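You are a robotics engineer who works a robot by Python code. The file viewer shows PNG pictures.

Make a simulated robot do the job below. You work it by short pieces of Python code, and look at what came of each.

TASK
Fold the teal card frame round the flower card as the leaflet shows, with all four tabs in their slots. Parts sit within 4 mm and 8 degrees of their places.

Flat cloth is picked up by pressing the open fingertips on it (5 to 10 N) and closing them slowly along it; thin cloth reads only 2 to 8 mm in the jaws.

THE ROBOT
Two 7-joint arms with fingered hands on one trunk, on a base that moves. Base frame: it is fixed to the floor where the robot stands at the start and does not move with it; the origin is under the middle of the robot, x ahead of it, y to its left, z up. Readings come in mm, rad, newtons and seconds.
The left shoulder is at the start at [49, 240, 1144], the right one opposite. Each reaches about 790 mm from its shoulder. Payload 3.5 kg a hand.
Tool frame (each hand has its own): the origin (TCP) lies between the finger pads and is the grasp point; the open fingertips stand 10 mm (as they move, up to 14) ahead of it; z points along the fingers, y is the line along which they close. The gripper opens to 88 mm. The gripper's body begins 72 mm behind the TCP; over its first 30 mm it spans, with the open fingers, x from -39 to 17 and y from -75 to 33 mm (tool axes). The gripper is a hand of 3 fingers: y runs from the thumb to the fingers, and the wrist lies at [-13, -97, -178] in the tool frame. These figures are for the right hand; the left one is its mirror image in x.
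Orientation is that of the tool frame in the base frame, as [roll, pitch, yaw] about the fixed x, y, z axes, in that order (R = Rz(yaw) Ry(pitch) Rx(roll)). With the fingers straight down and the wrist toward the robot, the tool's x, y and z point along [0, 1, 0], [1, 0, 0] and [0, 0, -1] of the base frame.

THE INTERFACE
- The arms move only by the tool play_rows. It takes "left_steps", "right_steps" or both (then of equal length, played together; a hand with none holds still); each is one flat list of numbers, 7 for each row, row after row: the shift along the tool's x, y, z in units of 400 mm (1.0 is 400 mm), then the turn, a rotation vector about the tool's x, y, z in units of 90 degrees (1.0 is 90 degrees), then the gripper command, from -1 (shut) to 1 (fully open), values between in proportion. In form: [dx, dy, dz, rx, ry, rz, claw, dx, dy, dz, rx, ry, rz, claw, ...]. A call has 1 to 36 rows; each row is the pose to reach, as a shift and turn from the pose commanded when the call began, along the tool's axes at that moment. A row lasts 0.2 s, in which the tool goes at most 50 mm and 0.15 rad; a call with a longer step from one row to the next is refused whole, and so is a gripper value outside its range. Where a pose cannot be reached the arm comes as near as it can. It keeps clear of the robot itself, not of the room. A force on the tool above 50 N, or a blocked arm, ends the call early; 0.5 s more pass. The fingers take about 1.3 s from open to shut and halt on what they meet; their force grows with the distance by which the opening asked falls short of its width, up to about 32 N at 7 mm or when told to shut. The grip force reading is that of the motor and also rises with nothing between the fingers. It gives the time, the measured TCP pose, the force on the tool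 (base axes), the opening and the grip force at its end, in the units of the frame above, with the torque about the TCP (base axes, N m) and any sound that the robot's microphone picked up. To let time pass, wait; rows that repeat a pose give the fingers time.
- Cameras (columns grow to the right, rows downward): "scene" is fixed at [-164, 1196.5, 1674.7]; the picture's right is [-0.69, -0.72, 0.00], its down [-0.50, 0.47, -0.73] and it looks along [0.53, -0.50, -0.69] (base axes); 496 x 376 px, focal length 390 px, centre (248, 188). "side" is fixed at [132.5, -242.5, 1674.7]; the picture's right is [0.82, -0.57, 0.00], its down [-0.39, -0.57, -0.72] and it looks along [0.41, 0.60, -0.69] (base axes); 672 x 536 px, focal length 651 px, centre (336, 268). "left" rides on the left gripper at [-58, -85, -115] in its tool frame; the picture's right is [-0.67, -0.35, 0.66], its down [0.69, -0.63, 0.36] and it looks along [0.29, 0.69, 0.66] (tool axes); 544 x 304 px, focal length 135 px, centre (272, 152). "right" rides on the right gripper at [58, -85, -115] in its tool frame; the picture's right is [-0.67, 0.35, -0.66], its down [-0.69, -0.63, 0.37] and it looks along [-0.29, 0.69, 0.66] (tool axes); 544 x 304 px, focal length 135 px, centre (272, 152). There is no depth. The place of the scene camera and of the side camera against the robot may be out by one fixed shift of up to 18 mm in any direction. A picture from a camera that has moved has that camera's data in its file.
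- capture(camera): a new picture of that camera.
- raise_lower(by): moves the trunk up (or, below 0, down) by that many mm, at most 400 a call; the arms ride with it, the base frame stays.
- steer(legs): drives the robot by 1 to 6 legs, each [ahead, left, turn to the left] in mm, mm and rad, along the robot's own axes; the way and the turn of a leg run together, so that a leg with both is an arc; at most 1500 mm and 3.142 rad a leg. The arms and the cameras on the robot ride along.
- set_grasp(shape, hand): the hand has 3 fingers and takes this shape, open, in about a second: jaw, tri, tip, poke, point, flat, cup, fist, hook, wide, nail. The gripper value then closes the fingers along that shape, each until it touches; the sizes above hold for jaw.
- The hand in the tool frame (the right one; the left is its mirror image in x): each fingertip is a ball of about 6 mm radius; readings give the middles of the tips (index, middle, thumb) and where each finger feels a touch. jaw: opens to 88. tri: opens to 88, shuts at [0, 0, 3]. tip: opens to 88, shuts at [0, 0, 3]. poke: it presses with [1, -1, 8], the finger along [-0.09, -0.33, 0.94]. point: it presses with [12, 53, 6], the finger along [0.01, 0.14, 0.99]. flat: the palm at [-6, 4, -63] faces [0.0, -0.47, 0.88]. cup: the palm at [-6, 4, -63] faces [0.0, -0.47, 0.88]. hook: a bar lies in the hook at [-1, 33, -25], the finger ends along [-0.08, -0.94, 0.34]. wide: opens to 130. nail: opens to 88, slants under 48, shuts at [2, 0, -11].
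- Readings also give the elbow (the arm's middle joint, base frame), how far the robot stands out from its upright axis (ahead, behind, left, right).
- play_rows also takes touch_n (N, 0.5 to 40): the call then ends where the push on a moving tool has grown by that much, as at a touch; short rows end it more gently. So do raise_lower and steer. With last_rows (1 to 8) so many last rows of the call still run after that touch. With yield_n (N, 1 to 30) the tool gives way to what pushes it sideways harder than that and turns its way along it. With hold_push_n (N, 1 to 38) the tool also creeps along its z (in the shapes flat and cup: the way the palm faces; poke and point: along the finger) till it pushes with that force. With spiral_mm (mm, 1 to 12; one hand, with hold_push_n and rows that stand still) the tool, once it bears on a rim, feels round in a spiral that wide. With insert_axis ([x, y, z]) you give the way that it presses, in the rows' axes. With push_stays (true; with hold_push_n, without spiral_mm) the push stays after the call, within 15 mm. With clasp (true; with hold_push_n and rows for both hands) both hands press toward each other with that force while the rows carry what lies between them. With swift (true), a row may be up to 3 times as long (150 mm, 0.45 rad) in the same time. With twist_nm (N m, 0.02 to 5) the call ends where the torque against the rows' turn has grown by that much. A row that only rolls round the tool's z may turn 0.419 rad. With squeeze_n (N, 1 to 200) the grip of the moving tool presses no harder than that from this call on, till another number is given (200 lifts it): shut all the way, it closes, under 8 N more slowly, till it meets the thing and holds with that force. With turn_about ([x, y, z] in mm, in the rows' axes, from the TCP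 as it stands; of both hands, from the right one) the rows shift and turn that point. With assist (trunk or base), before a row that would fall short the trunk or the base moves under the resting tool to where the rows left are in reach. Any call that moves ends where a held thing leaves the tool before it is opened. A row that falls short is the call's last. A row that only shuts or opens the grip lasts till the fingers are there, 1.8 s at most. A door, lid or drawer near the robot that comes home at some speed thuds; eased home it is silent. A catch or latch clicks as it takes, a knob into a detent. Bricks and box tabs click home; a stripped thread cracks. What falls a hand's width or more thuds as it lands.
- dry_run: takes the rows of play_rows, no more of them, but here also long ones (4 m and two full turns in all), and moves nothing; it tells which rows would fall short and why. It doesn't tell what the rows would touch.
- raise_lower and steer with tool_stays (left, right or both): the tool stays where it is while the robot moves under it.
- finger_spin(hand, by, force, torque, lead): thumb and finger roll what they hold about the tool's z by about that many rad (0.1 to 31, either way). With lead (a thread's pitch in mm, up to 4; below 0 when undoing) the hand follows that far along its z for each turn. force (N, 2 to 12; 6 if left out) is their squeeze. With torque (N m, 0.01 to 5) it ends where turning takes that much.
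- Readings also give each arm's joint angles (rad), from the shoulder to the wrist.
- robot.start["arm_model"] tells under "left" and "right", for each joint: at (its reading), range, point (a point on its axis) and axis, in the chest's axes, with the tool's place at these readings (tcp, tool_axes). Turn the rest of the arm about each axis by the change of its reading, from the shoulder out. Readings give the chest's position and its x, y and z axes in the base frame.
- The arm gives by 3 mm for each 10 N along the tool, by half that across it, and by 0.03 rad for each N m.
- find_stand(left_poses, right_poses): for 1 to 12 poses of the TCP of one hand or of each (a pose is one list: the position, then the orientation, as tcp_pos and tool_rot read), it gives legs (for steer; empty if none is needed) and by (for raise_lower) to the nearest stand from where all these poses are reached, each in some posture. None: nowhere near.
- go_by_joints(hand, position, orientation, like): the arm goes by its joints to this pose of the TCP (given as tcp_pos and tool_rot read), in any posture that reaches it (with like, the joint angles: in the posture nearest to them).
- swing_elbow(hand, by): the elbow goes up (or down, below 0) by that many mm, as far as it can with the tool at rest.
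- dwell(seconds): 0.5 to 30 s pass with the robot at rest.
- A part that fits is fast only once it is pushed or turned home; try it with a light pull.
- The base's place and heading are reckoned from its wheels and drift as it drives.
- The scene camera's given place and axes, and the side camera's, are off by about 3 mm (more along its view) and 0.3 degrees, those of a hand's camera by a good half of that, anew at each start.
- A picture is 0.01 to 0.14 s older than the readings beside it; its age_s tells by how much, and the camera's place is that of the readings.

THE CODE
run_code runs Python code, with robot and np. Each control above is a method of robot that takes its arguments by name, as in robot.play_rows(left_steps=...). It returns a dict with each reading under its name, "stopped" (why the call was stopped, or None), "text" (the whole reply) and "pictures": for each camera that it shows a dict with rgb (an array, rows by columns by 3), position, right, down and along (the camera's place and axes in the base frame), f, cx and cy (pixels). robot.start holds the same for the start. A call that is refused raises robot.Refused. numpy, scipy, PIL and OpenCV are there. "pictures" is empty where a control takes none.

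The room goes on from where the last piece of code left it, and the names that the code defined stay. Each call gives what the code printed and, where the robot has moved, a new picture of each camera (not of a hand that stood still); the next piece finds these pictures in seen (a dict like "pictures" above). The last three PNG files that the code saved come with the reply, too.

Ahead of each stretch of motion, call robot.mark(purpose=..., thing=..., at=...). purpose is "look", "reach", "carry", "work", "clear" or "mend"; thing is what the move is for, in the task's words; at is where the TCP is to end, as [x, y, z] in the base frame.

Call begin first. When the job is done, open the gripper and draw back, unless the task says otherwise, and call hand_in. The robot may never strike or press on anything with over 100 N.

Request:
begin()

```text
The code runs in /workdir/runs/start0.
clock: 0.0
left_tcp_pos: [401.3, 400.7, 1029.9]
left_tool_rot: [-3.141, 0.002, 1.572]
left_contact_force: [0.5, 0.2, 0.9]
left_ft_torque: [0.01, -0.03, 0.03]
left_gripper_width: 87.5
left_grasp_force: 0.1
left_shape: jaw
left_fingertips: [[-4.5, 49.3, 2.2], [8.9, 50.3, 2.6], [0.0, -50.4, 0.6]]
left_joint angles: [-0.152, 1.504, 0.56, 2.22, 1.782, -1.524, 1.047]
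left_elbow: [54.6, 542.6, 1135.7]
right_tcp_pos: [280.4, -11.4, 1084.1]
right_tool_rot: [-3.141, 0.0, 1.571]
right_contact_force: [-0.4, 0.3, -1.2]
right_ft_torque: [-0.03, 0.0, 0.01]
right_gripper_width: 87.3
right_grasp_force: 0.0
right_shape: jaw
right_fingertips: [[5.3, 48.5, 2.2], [-8.2, 50.0, 2.6], [-0.1, -50.6, 1.5]]
right_joint angles: [2.187, 0.686, -1.229, 2.463, -2.283, 2.086, -1.595]
right_elbow: [328.8, -266.4, 1330.5]
trunk travel left (down, up): [-225.0, 230.0]
robot x, y, heading: [-2.5, 2.2, -0.002]
stands out: [466.0, 230.0, 610.0, 330.0]
chest position: [13.9, 0.6, 1148.6]
chest axes: [[0.9899, -0.0002, -0.1418], [0.0, 1.0, -0.0015], [0.1418, 0.0015, 0.9899]]
at 0 s; pictures: scene, right, left, side
```

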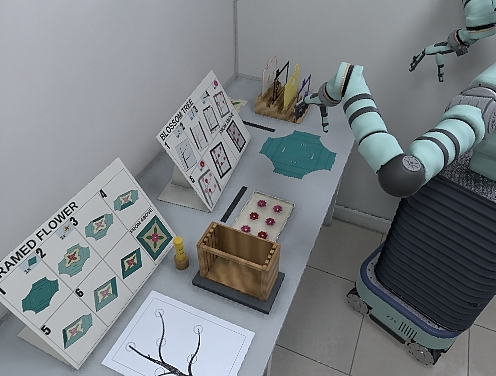

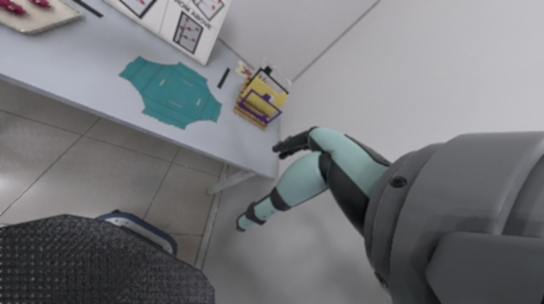

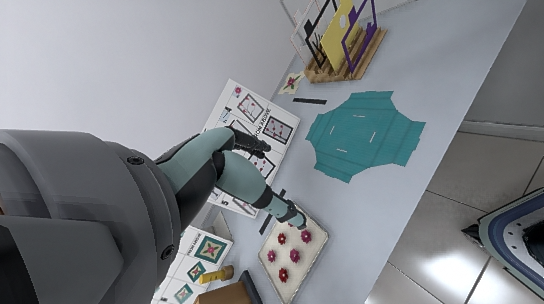

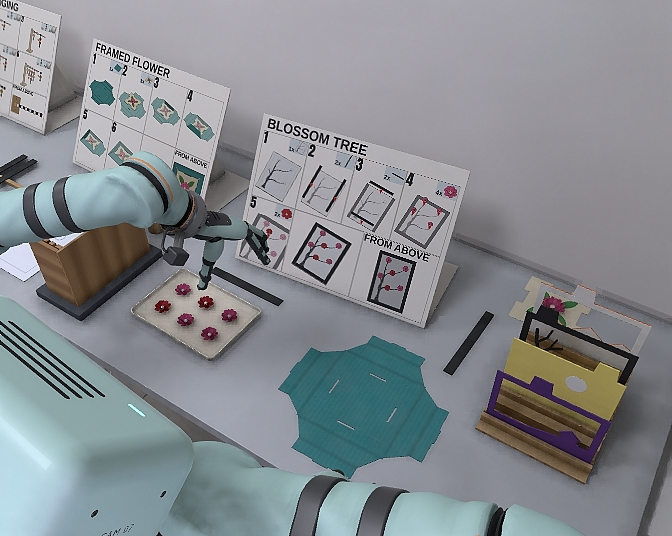

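```python
from PIL import Image
import numpy as np, cv2
P=robot.start['pictures']
for k,v in P.items():
    print(k, {a:(np.round(b,3).tolist() if a!='rgb' else b.shape) for a,b in v.items()})
def crop(pic,x0,y0,x1,y1,s,name):
    im=Image.fromarray(pic['rgb'][y0:y1,x0:x1]).resize(((x1-x0)*s,(y1-y0)*s),Image.LANCZOS); im.save(name)
crop(P['scene'],0,150,190,376,5,'a.png')
crop(P['side'],60,30,240,210,6,'b.png')
crop(P['side'],260,260,672,500,3,'c.png')
print(robot.start.keys()); print(robot.start['arm_model'])
```

```text
scene {'position': [-164.0, 1196.5, 1674.7], 'right': [-0.69, -0.724, 0.0], 'down': [-0.498, 0.475, -0.726], 'along': [0.525, -0.501, -0.688], 'f': 389.9, 'cx': 248.0, 'cy': 188.0, 'age_s': 0.016, 'rgb': (376, 496, 3)}
right {'position': [196.7, 46.0, 1198.6], 'right': [0.35, -0.669, 0.655], 'down': [-0.631, -0.686, -0.364], 'along': [0.693, -0.286, -0.662], 'f': 135.4, 'cx': 272.0, 'cy': 152.0, 'age_s': 0.032, 'rgb': (304, 544, 3)}
left {'position': [315.3, 342.3, 1145.8], 'right': [-0.351, -0.67, -0.655], 'down': [-0.629, 0.686, -0.365], 'along': [0.694, 0.283, -0.662], 'f': 135.4, 'cx': 272.0, 'cy': 152.0, 'age_s': 0.047, 'rgb': (304, 544, 3)}
side {'position': [132.5, -242.5, 1674.7], 'right': [0.825, -0.565, 0.0], 'down': [-0.391, -0.57, -0.723], 'along': [0.409, 0.596, -0.691], 'f': 651.3, 'cx': 336.0, 'cy': 268.0, 'age_s': 0.024, 'rgb': (536, 672, 3)}
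dict_keys(['stopped', 'text', 'clock', 'left_tcp_pos', 'left_tool_rot', 'left_contact_force', 'left_ft_torque', 'left_gripper_width', 'left_grasp_force', 'left_shape', 'left_fingertips', 'left_joint angles', 'left_elbow', 'right_tcp_pos', 'right_tool_rot', 'right_contact_force', 'right_ft_torque', 'right_gripper_width', 'right_grasp_force', 'right_shape', 'right_fingertips', 'right_joint angles', 'right_elbow', 'trunk travel left (down, up)', 'robot x, y, heading', 'stands out', 'chest position', 'chest axes', 'pictures', 'arm_model'])
{'left': {'at': [-0.15115, 1.505, 0.56008, 2.21954, 1.78111, -1.52402, 1.0465], 'range': [[-1.15192, 2.96706], [-0.40143, 2.56563], [-2.56563, 2.56563], [0.03491, 2.51327], [-2.86234, 2.86234], [-2.86234, 2.86234], [-3.00197, 3.00197]], 'point': [[37.4, 171.2, 1.2], [34.4, 238.6, 1.5], [29.5, 328.6, -4.0], [44.4, 540.8, -5.0], [128.5, 515.4, 33.5], [276.0, 409.8, 103.3], [315.1, 409.8, 64.6]], 'axis': [[0.0008, -0.9549, -0.297], [0.9889, 0.0449, -0.1417], [0.054, -0.9967, 0.0605], [0.4079, -0.0333, -0.9124], [-0.7589, 0.5433, -0.3591], [-0.8832, -0.4327, -0.1809], [-0.71, -0.0012, 0.7042]], 'slides': [False, False, False, False, False, False, False], 'tcp': [397.4, 397.4, -58.8], 'tool_axes': [[0.0005, 1.0, 0.0022], [0.9897, -0.0008, 0.1432], [0.1432, 0.0021, -0.9897]]}, 'right': {'at': [2.18707, 0.68644, -1.22906, 2.46318, -2.28289, 2.08567, -1.59471], 'range': [[-1.15192, 2.96706], [-0.40143, 2.56563], [-2.56563, 2.56563], [0.03491, 2.51327], [-2.86234, 2.86234], [-2.86234, 2.86234], [-3.00197, 3.00197]], 'point': [[37.5, -174.8, 0.7], [53.7, -232.9, 30.6], [121.8, -251.2, 87.0], [283.7, -265.8, 224.4], [251.2, -177.2, 207.3], [148.7, -27.6, 137.4], [187.7, -27.5, 98.6]], 'axis': [[-0.0004, -0.9558, 0.2941], [0.5797, -0.2399, -0.7788], [0.7546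, -0.2027, 0.6241], [-0.6492, -0.0921, 0.755], [-0.5276, 0.7696, -0.3597], [-0.2558, 0.0228, -0.9665], [0.7091, 0.0017, -0.7051]], 'slides': [False, False, False, False, False, False, False], 'tcp': [269.8, -14.5, -24.9], 'tool_axes': [[-0.0002, 1.0, 0.0023], [0.9899, -0.0001, 0.1419], [0.1419, 0.0023, -0.9899]]}}
at 0 s; pictures: a.png, b.png, c.png
```

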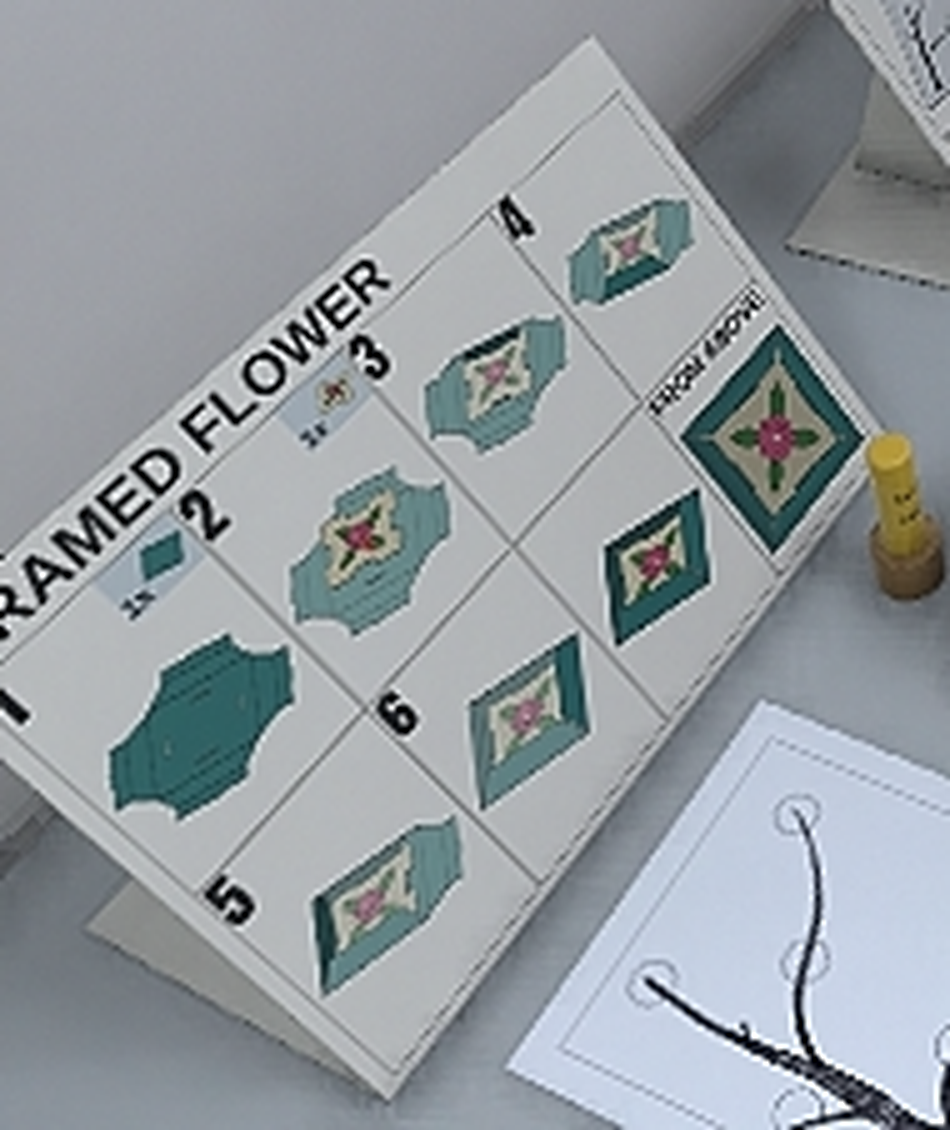

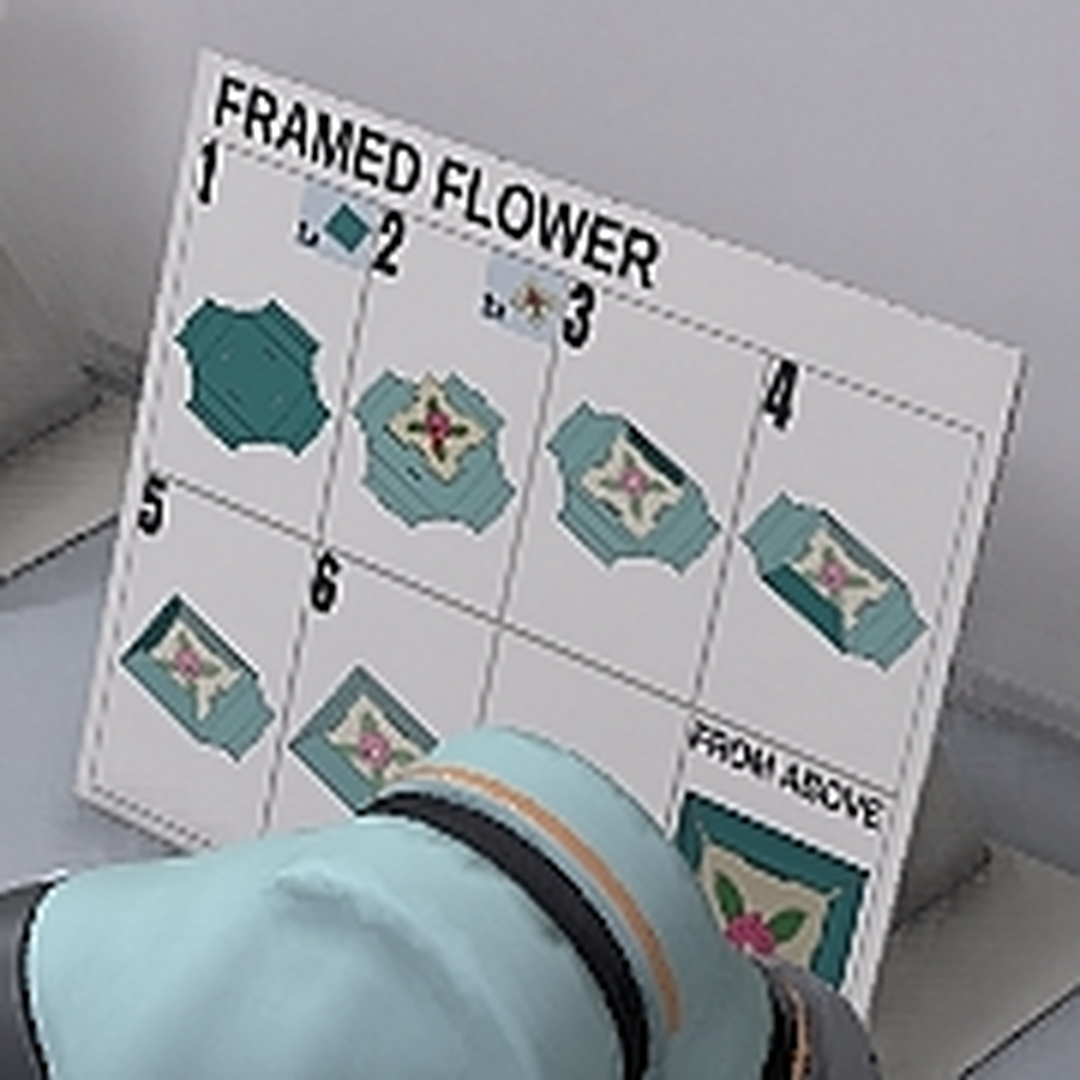

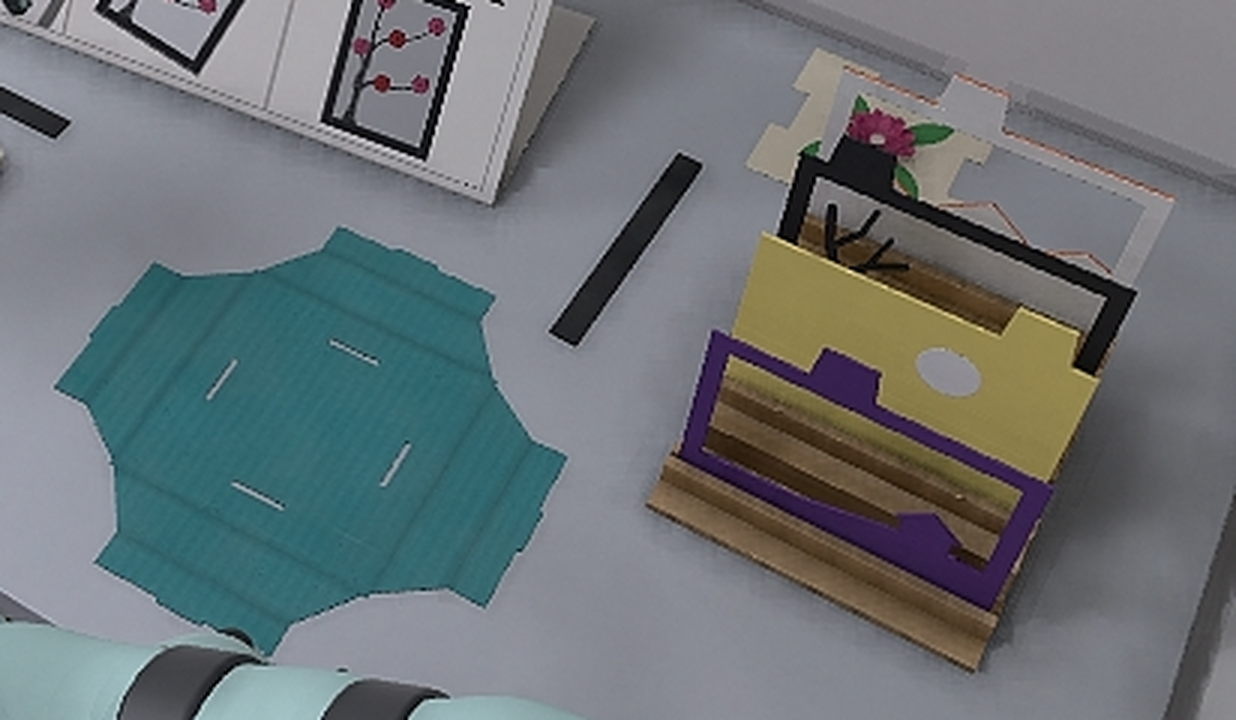

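```python
crop(P['left'],260,0,440,200,6,'a.png')
crop(P['right'],100,30,310,150,6,'b.png')
crop(P['scene'],210,40,360,200,7,'c.png')
```

```text
at 0 s; pictures: a.png, b.png, c.png
```

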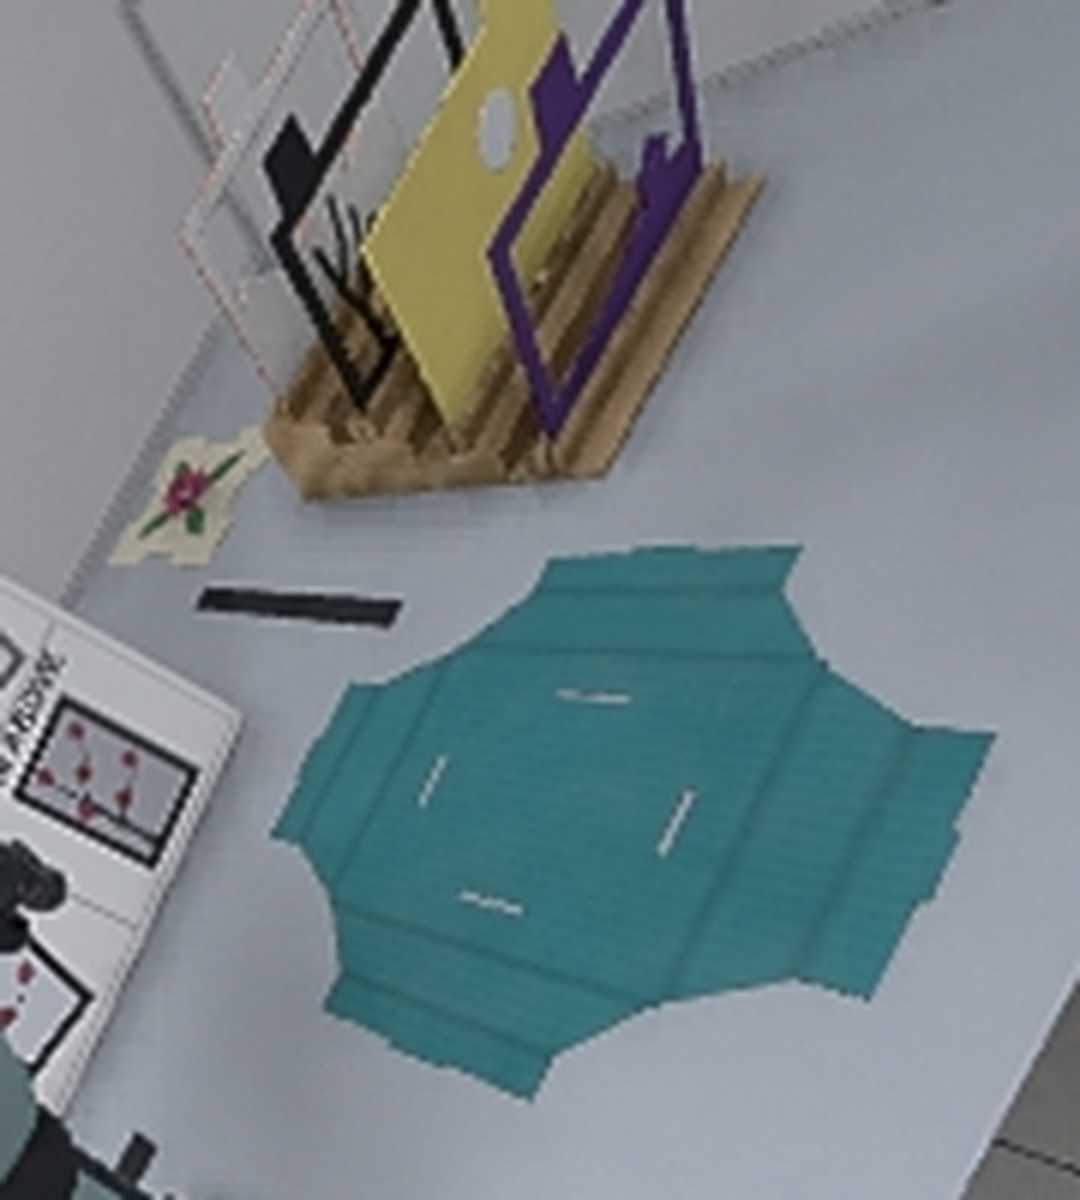

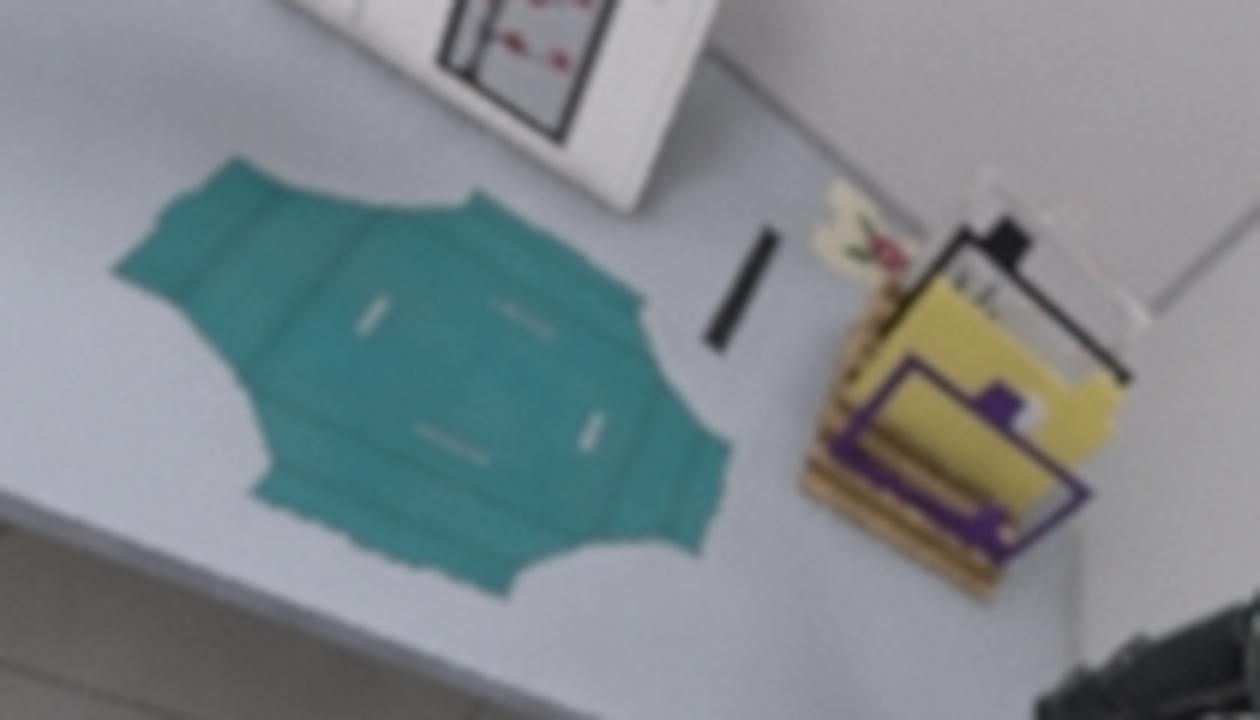

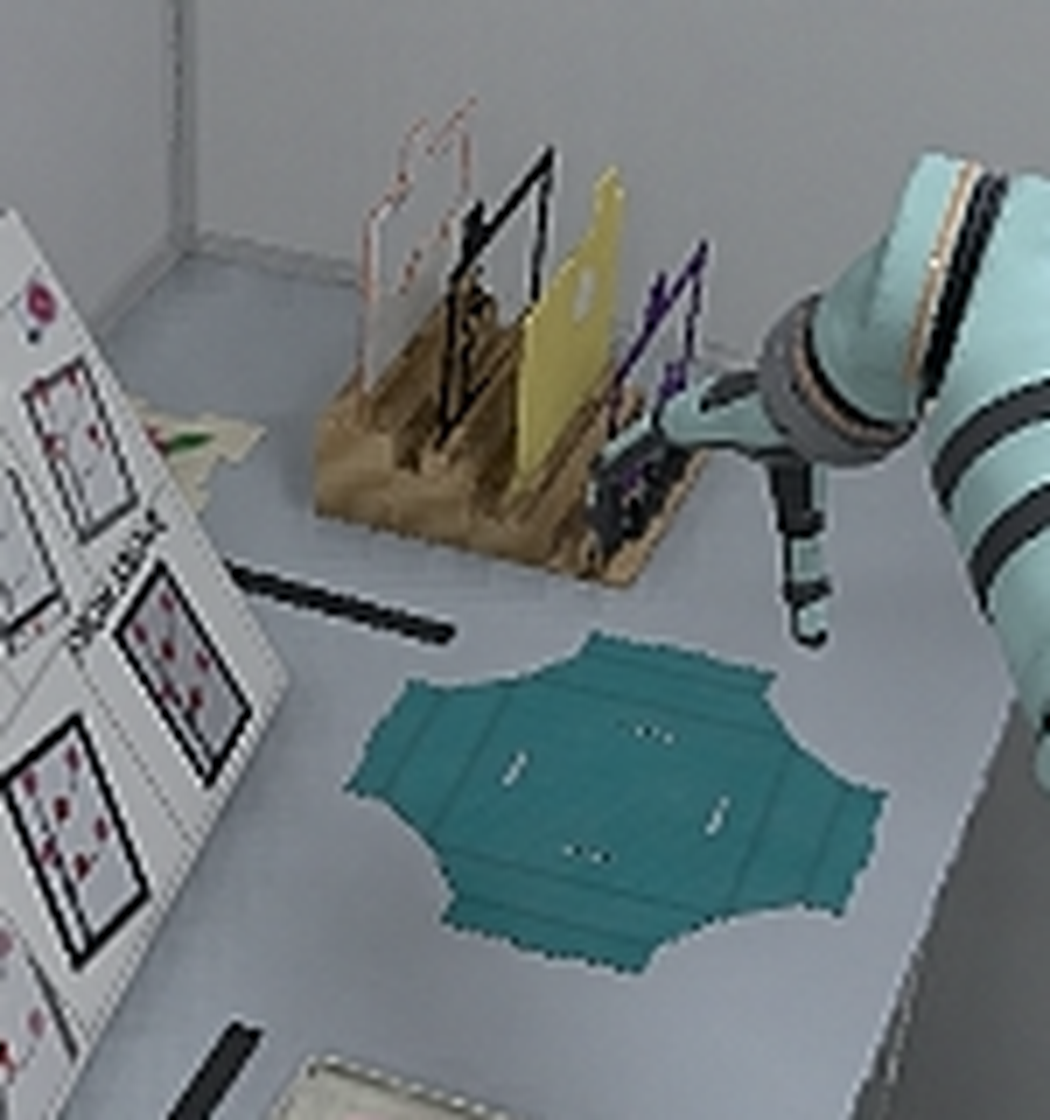

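```python
def ray(pic,u,v):
    d=np.array(pic['along'])+np.array(pic['right'])*(u-pic['cx'])/pic['f']+np.array(pic['down'])*(v-pic['cy'])/pic['f']
    return np.array(pic['position'],float), d/np.linalg.norm(d)
def proj(pic,p):
    q=np.asarray(p,float)-np.array(pic['position']); z=q@np.array(pic['along'])
    return np.stack([pic['cx']+pic['f']*(q@np.array(pic['right']))/z, pic['cy']+pic['f']*(q@np.array(pic['down']))/z],-1)
def onz(pic,u,v,z):
    o,d=ray(pic,u,v); return o+d*(z-o[2])/d[2]
def tri(rs):
    A=np.zeros((3,3));b=np.zeros(3)
    for o,d in rs:
        M=np.eye(3)-np.outer(d,d);A+=M;b+=M@o
    p=np.linalg.solve(A,b)
    return p,[round(float(np.linalg.norm(np.cross(p-o,d))),1) for o,d in rs]
names=['sF','sL','sN','sR','FL','FR','RF','RN','NR','NL','LN','LF']
obs={'side':((260,260,3),[(354,352),(222,380),(258,495),(397,465),(340,227),(495,297),(567,458),(486,607),(275,655),(96,562),(55,387),(155,264)]),
'left':((260,0,6),[(433,781),(491,903),(677,822),(594,697),(272,835),(350,685),(549,559),(803,546),(997,735),(868,1000),(531,1102),(325,1007)]),
'right':((100,30,6),[(524,318),(374,316),(452,444),(593,433),(476,189),(645,298),(733,445),(699,556),(508,600),(250,493),(111,271),(238,155)]),
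'scene':((210,40,7),[(516,768),(587,853),(717,816),(654,733),(345,788),(409,681),(592,632),(777,676),(888,794),(842,916),(641,973),(442,919)])}
px={k:[(v[0][0]+a/v[0][2],v[0][1]+b/v[0][2]) for a,b in v[1]] for k,v in obs.items()}
np.set_printoptions(precision=1,suppress=True,linewidth=160)
for i,n in enumerate(names):
    print(n,*tri([ray(P[k],*px[k][i]) for k in ['left','right']]),*tri([ray(P[k],*px[k][i]) for k in ['side','scene']]),*tri([ray(P[k],*px[k][i]) for k in px]))
```

```text
sF [595.6 287.6 754. ] [0.0, 0.0] [587.5 285.  757.1] [6.7, 6.7] [589.5 285.9 758.1] [9.0, 3.6, 2.1, 4.4]
sL [520.8 314.8 752.9] [0.2, 0.2] [512.8 311.5 757.6] [6.5, 6.5] [515.1 312.5 758. ] [8.8, 3.8, 2.2, 4.3]
sN [493.  239.3 753.6] [0.0, 0.0] [486.1 237.6 757.2] [6.3, 6.3] [488.5 238.2 757.2] [8.6, 3.4, 2.0, 4.1]
sR [568.2 211.5 753.2] [0.0, 0.0] [557.3 208.2 759.3] [4.4, 4.4] [560.2 209.9 759.6] [7.4, 5.3, 2.4, 2.3]
FL [645.9 369.  754.2] [0.7, 0.7] [637.9 365.6 757.7] [7.3, 7.3] [639.3 366.3 758.8] [9.1, 3.5, 1.3, 5.4]
FR [689.7 273.6 753.7] [0.5, 0.5] [682.1 270.5 756.9] [7.5, 7.5] [683.3 271.8 757.9] [9.3, 3.5, 1.0, 5.9]
RF [650.6 162.3 753.3] [1.1, 1.1] [641.6 160.7 757.9] [7.5, 7.5] [643.6 161.9 758.2] [9.5, 4.4, 0.9, 5.7]
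RN [552.6 117.  756.4] [0.1, 0.1] [544.2 115.3 757.4] [5.5, 5.5] [547.2 116.5 758.5] [8.9, 4.2, 3.1, 2.2]
NR [442.7 157.2 755.1] [0.3, 0.3] [437.4 155.  756.6] [4.4, 4.4] [439.6 156.2 756.6] [6.7, 2.9, 2.2, 2.4]
NL [398.2 255.3 755.6] [0.9, 0.9] [391.6 252.7 756.1] [5.7, 5.7] [394.6 253.9 756.4] [8.8, 3.2, 3.7, 2.7]
LN [438.1 365.  754.9] [0.7, 0.7] [432.  361.7 757. ] [6.8, 6.8] [434.3 362.8 757.7] [9.3, 3.1, 2.7, 4.4]
LF [535.5 408.9 755.2] [0.3, 0.3] [528.  405.  757.8] [7.1, 7.1] [530.1 405.9 759.1] [9.7, 3.4, 2.5, 4.6]
at 0 s; pictures: none, as the robot has not moved
```

```python
from scipy.optimize import least_squares
from scipy.spatial.transform import Rotation as Rot
ZT=754.0
pts=np.array([ (onz(P['left'],*px['left'][i],ZT)+onz(P['right'],*px['right'][i],ZT))/2 for i in range(12)])
print(pts)
shift={}
def shifted(pic,s):
    q=dict(pic); q['position']=np.array(pic['position'])+s; return q
for k in ['side','scene']:
    f=lambda s: np.r_[(proj(shifted(P[k],s),pts)-np.array(px[k])).ravel(), s*0.03]
    r=least_squares(f,np.zeros(3)); shift[k]=r.x; print(k,r.x,np.abs(r.fun[:-3]).max())
def top(pic,x0,x1,y0,y1,s,z=ZT,grid=None):
    # image: up = +x, left = +y
    H=int((x1-x0)*s);W=int((y1-y0)*s)
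    X=x1-(np.arange(H)+.5)/s;Y=y1-(np.arange(W)+.5)/s
    G=np.stack(list(np.meshgrid(X,Y,indexing='ij'))+[np.full((H,W),z)],-1)
    uv=proj(pic,G).astype(np.float32)-0.5
    im=cv2.remap(pic['rgb'],uv[...,0],uv[...,1],cv2.INTER_CUBIC)
    if grid:
        im=im.copy()
        for x in range(int(np.ceil(x0/grid)*grid),int(x1),grid):
            r=int((x1-x)*s); cv2.line(im,(0,r),(12,r),(255,0,0),1); cv2.putText(im,str(x),(14,r+4),0,0.4,(255,0,0),1)
            for y in range(int(np.ceil(y0/grid)*grid),int(y1),grid):
                c=int((y1-y)*s); cv2.drawMarker(im,(c,r),(255,0,0),cv2.MARKER_CROSS,5,1)
        for y in range(int(np.ceil(y0/grid)*grid),int(y1),grid):
            c=int((y1-y)*s); cv2.line(im,(c,0),(c,12),(255,0,0),1); cv2.putText(im,str(y),(c-12,24),0,0.4,(255,0,0),1)
    return im
def fix(k,pic): return shifted(pic,shift[k]) if k in shift else pic
def sv(im,n): Image.fromarray(im).save(n)
sv(top(fix('side',P['side']),300,1050,-150,600,1.5,grid=50),'a.png')
sv(top(P['left'],300,1050,-150,600,1.5,grid=50),'b.png')
sv(top(fix('scene',P['scene']),250,1050,-200,1300,0.9,grid=100),'c.png')
```

```text
[[595.7 287.6 754. ]
 [520.1 314.5 754. ]
 [492.8 239.2 754. ]
 [567.6 211.5 754. ]
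 [646.1 368.9 754. ]
 [689.4 273.5 754. ]
 [649.8 162.1 754. ]
 [554.4 116.5 754. ]
 [443.2 157.1 754. ]
 [398.7 255.6 754. ]
 [438.5 365.5 754. ]
 [536.3 409.6 754. ]]
side [ 8.4 -2.2 10.9] 1.3218767853958298
scene [ 0.3  4.2 -3.7] 1.0060911803283261
at 0 s; pictures: a.png, b.png, c.png
```

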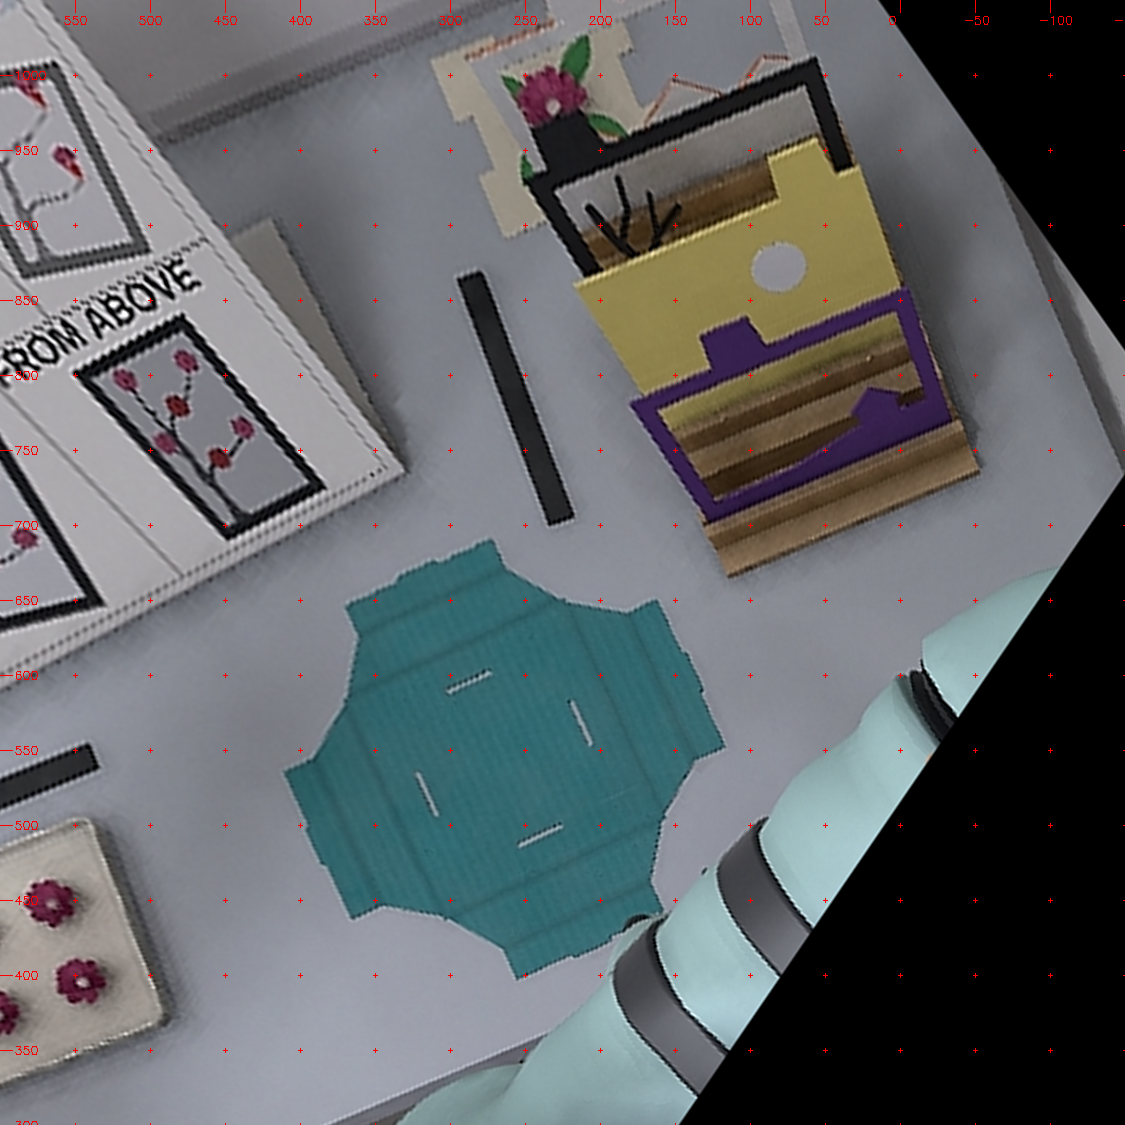

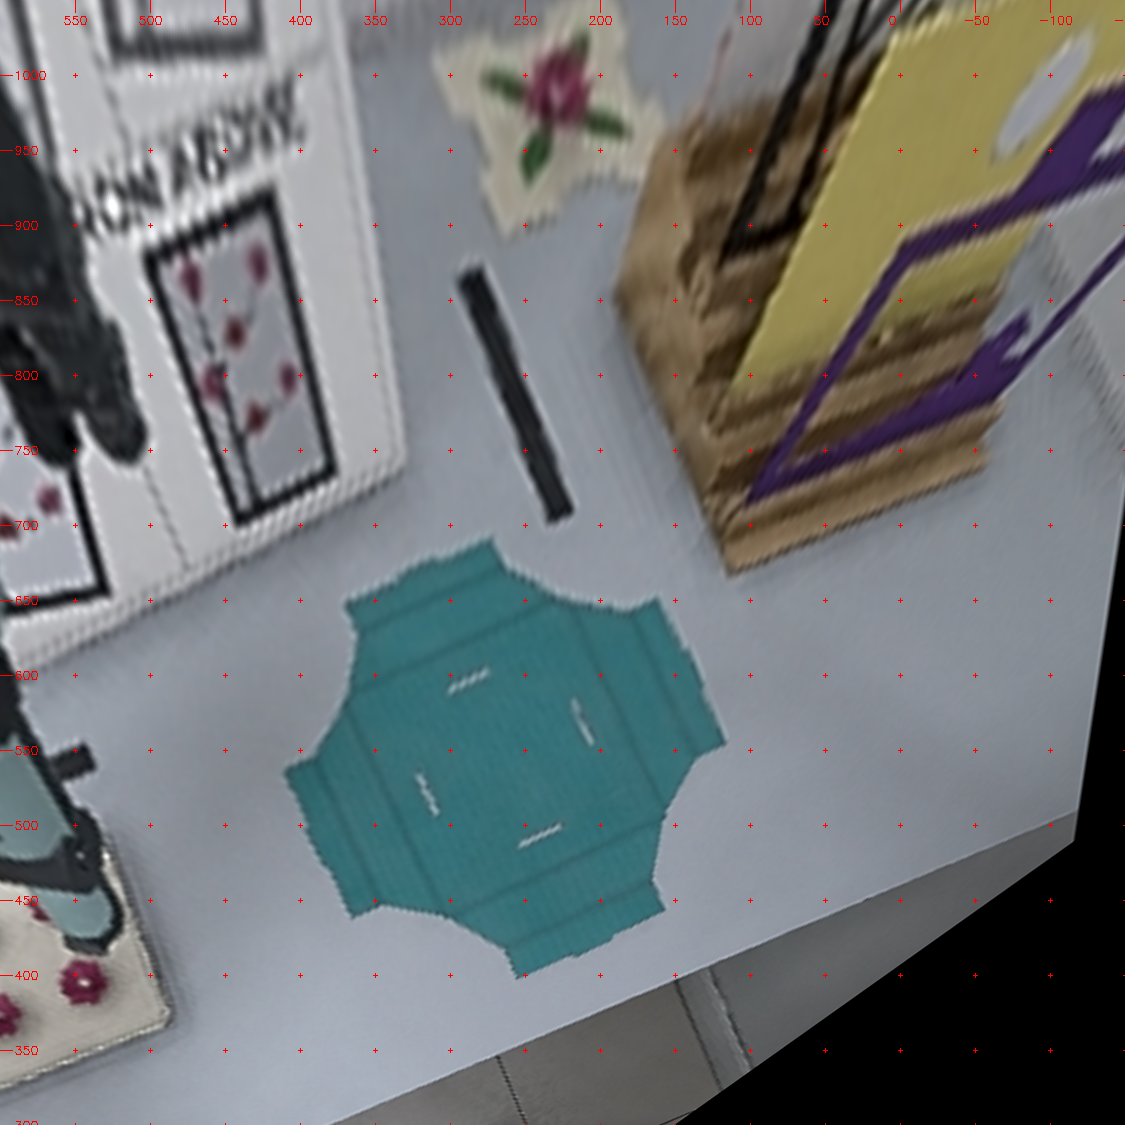

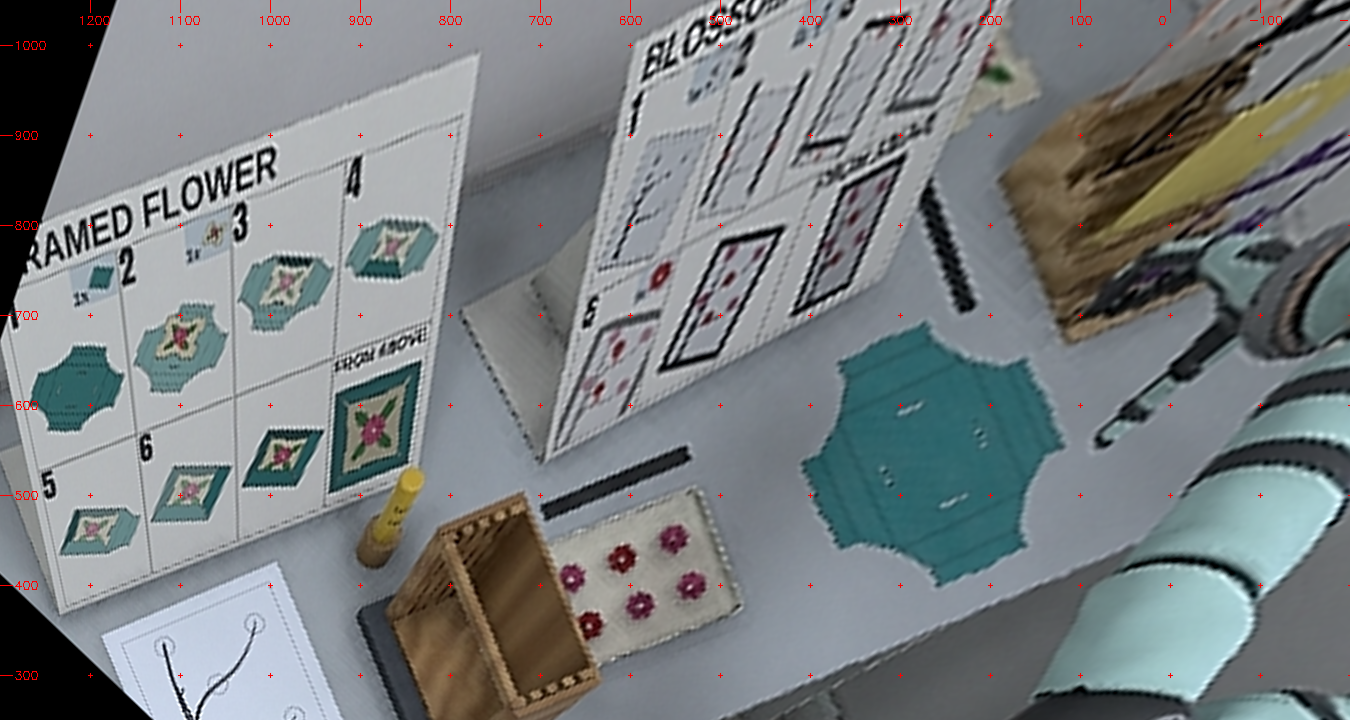

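```python
def topr(pic,c,ang,h,s,z=ZT,grid=20,hw=None):
    hw=hw or h
    H=int(2*h*s);W=int(2*hw*s)
    A=h-(np.arange(H)+.5)/s;B=hw-(np.arange(W)+.5)/s
    a,b=np.meshgrid(A,B,indexing='ij')
    ca,sa=np.cos(np.radians(ang)),np.sin(np.radians(ang))
    G=np.stack([c[0]+a*ca-b*sa,c[1]+a*sa+b*ca,np.full((H,W),z)],-1)
    uv=proj(pic,G).astype(np.float32)-0.5
    im=cv2.remap(pic['rgb'],uv[...,0],uv[...,1],cv2.INTER_CUBIC).copy()
    if grid:
        for x in range(-int(h//grid)*grid,int(h)+1,grid):
            r=int((h-x)*s); cv2.line(im,(0,r),(12,r),(255,0,0),1); cv2.putText(im,str(x),(14,r+4),0,0.4,(255,0,0),1)
            for y in range(-int(hw//grid)*grid,int(hw)+1,grid):
                cv2.drawMarker(im,(int((hw-y)*s),r),(255,0,0),cv2.MARKER_CROSS,5,1)
        for y in range(-int(hw//grid)*grid,int(hw)+1,grid):
            cc=int((hw-y)*s); cv2.line(im,(cc,0),(cc,12),(255,0,0),1); cv2.putText(im,str(y),(cc-12,24),0,0.4,(255,0,0),1)
    return im
C0=np.array([544.0,263.2]);A0=25.0
def enh(im,lo=40,hi=170): return np.clip((im.astype(float)-lo)*255/(hi-lo),0,255).astype(np.uint8)
sv(enh(topr(fix('side',P['side']),C0,A0,155,3.5)),'a.png')
sv(enh(topr(P['left'],C0,A0,155,3.5)),'b.png')
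# leaflet rectification
src=np.float32([[0+590/5,150+37/5],[0+880/5,150+440/5],[390/5,150+1098/5]])
s1=np.float32([[60+203/6,30+50/6],[60+1025/6,30+352/6],[60+78/6,30+795/6]])
TR=tri([ray(fix('scene',P['scene']),*src[0]),ray(fix('side',P['side']),*s1[1])]);BL=tri([ray(fix('scene',P['scene']),*src[2]),ray(fix('side',P['side']),*s1[2])])
print(TR,BL)
BLp=onz(fix('scene',P['scene']),*src[2],ZT+2); print(BLp)
sv(np.hstack([topr(fix('side',P['side']),(978,232),20,110,3),topr(P['left'],(978,232),20,110,3)]),'c.png')
```

```text
(array([ 656.8,  894.3, 1021. ]), [1.4, 1.4]) (array([ 364.2, 1232.4,  760.8]), [0.6, 0.6])
[ 366.3 1232.4  756. ]
at 0 s; pictures: a.png, b.png, c.png
```

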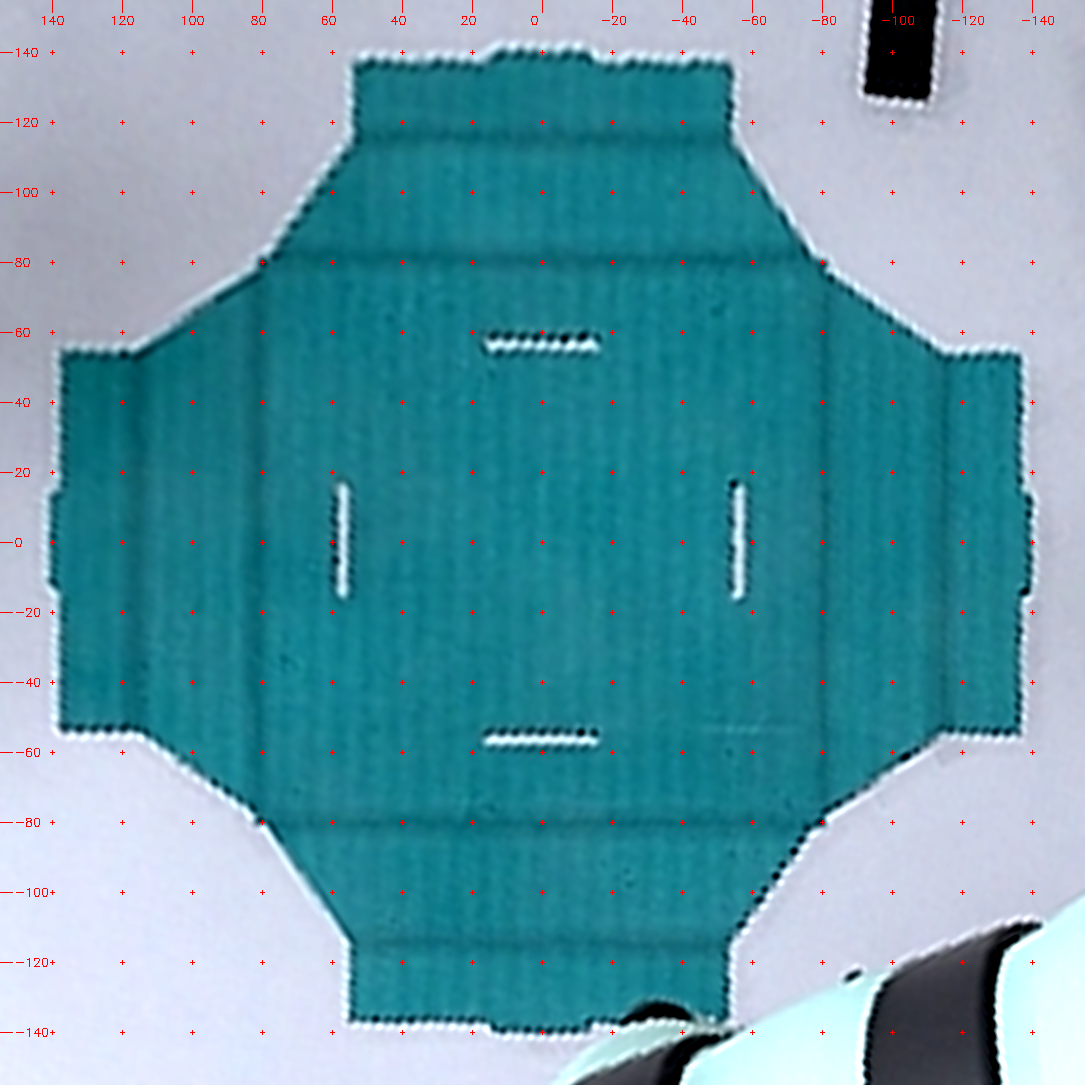

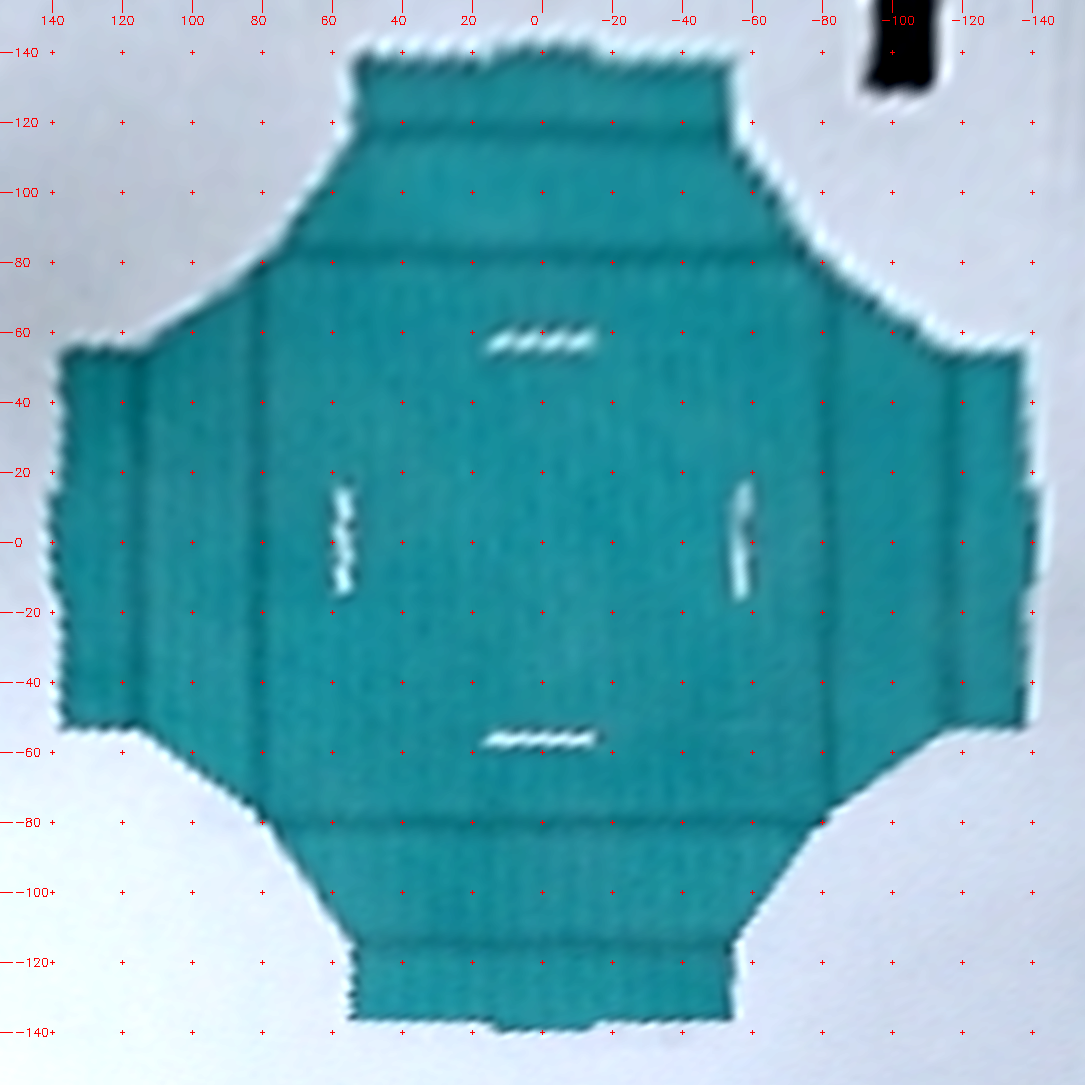

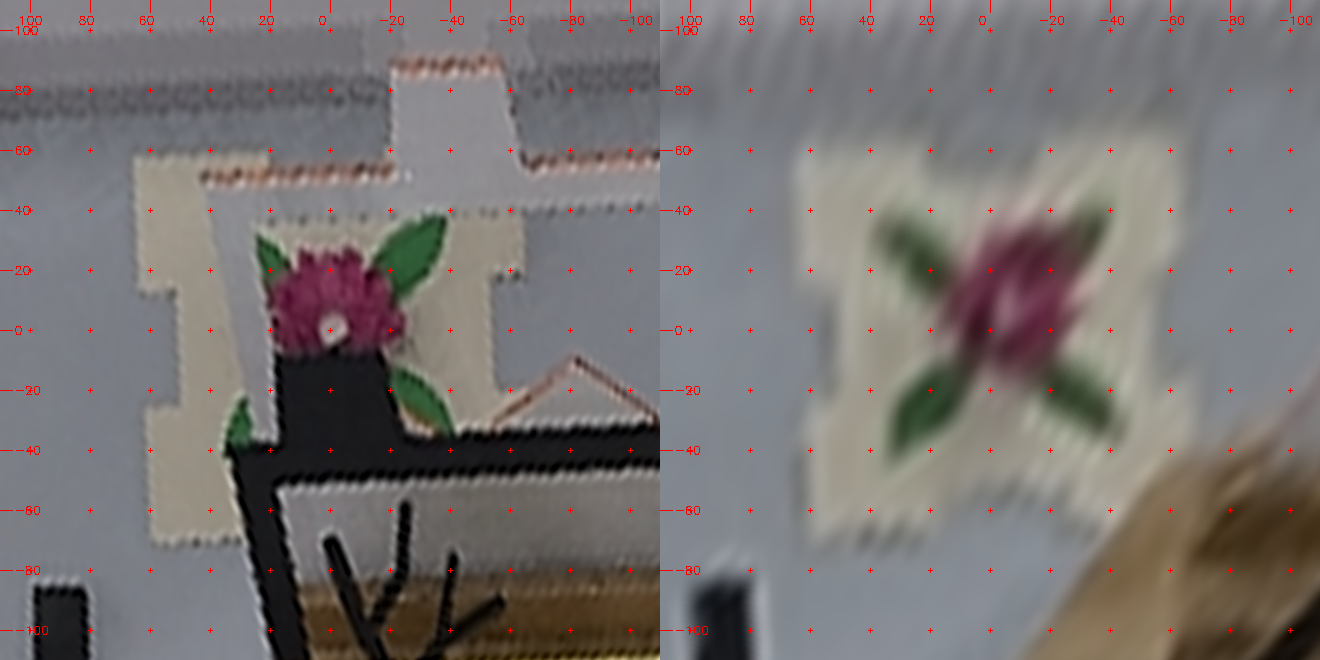

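```python
S=fix('side',P['side']);SC=fix('scene',P['scene']);L=P['left']
e1=onz(L,260+965/6,1195/6,ZT);e2=onz(L,260+1080/6,965/6,ZT);e3=onz(L,526,0,ZT);e4=onz(L,365,303,ZT);print(e1,e2,e3,e4)
d=e4-e3;AT=np.degrees(np.arctan2(-d[0],d[1]));print('table angle',AT)
nn=np.array([np.cos(np.radians(AT)),np.sin(np.radians(AT)),0]);tt=np.array([-nn[1],nn[0],0])
def T(p): return np.array([p@nn,p@tt,p[2]])
print('edge',T(e3),T(e4),'frame',T(np.r_[C0,ZT]))
sc=lambda u,v:(260+u/3,260+v/3); lc=lambda u,v:(260+u/6,v/6)
for n,a,b in [('pink',(843,68),(182,238)),('black',(800,152),(273,235)),('yellow',(763,232),(362,250)),('purple',(713,332),(490,253)),('flower',(878,140),(185,492))]:
    p,e=tri([ray(S,*sc(*a)),ray(L,*lc(*b))]);print(n,p,T(p),e)
p,e=tri([ray(S,470,171),ray(SC,213,68)]);print('leaflet TR',p,T(p),e)
p=onz(S,424,328,ZT);print('leaflet BR',p,T(p))
p=onz(SC,210+185/7,40+250/7,ZT);print('corner',p,T(p))
for uv in [(340,220),(380,230)]:
    p=onz(SC,*uv,0);print('floor wall',p,T(p))
p=onz(S,260+1000/3,260+115/3,ZT);print('back wall',p,T(p))
p=onz(S,260+1200/3,260+610/3,ZT);print('right end',p,T(p))
for uv in [(352,290),(380,322),(425,360),(455,345),(465,335)]:
    print('base',uv,onz(SC,*uv,100))
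# leaflet
BLp=np.array([366.3,1232.4,758]);TRp=TR[0];BRp=onz(SC,*src[1],758);TLp=BLp+TRp-BRp
def rect(pic,W=1200,H=900):
    u,v=np.meshgrid((np.arange(W)+.5)/W,(np.arange(H)+.5)/H)
    G=TLp+u[...,None]*(TRp-TLp)+v[...,None]*(BLp-TLp)
    uv=proj(pic,G).astype(np.float32)-.5
    return cv2.remap(pic['rgb'],uv[...,0],uv[...,1],cv2.INTER_CUBIC)
sv(rect(SC),'a.png');sv(rect(S),'b.png')
crop(P['scene'],330,0,496,376,3,'c.png')
```

```text
[338.5 286.9 754. ] [372.3 210.8 754. ] [ 511.7 -119.4  754. ] [251.4 494.3 754. ]
table angle 22.990572013212887
edge [ 424.4 -309.7  754. ] [424.4 356.8 754. ] frame [603.6  29.8 754. ]
pink [827.1 177.2 949.8] [ 830.6 -159.9  949.8] [0.0, 0.0]
black [777.6 156.4 933.3] [ 777.  -159.7  933.3] [0.3, 0.3]
yellow [739.7 139.8 910.8] [ 735.5 -160.2  910.8] [0.4, 0.4]
purple [686.9 117.5 890.2] [ 678.2 -160.2  890.2] [0.6, 0.6]
flower [975.3 229.1 760.2] [ 987.4 -170.   760.2] [2.0, 2.0]
leaflet TR [ 861.2  394.  1026.9] [ 946.6   26.4 1026.9] [0.9, 0.9]
leaflet BR [736.3 330.1 754. ] [806.8  16.3 754. ]
corner [1155.5   20.4  754. ] [1071.7 -432.5  754. ]
floor wall [ 554.7 -214.     0. ] [ 427.  -413.7    0. ]
floor wall [ 354.9 -315.     0. ] [ 203.7 -428.6    0. ]
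back wall [1062.   200.6  754. ] [1056.  -230.1  754. ]
right end [861.3 -96.8 754. ] [ 755.1 -425.5  754. ]
base (352, 290) [213.5 180.9 100. ]
base (380, 322) [ 38.  223.9 100. ]
base (425, 360) [-176.   234.5  100. ]
base (455, 345) [-230.8   88.4  100. ]
base (465, 335) [-240.1   16.7  100. ]
at 0 s; pictures: a.png, b.png, c.png
```

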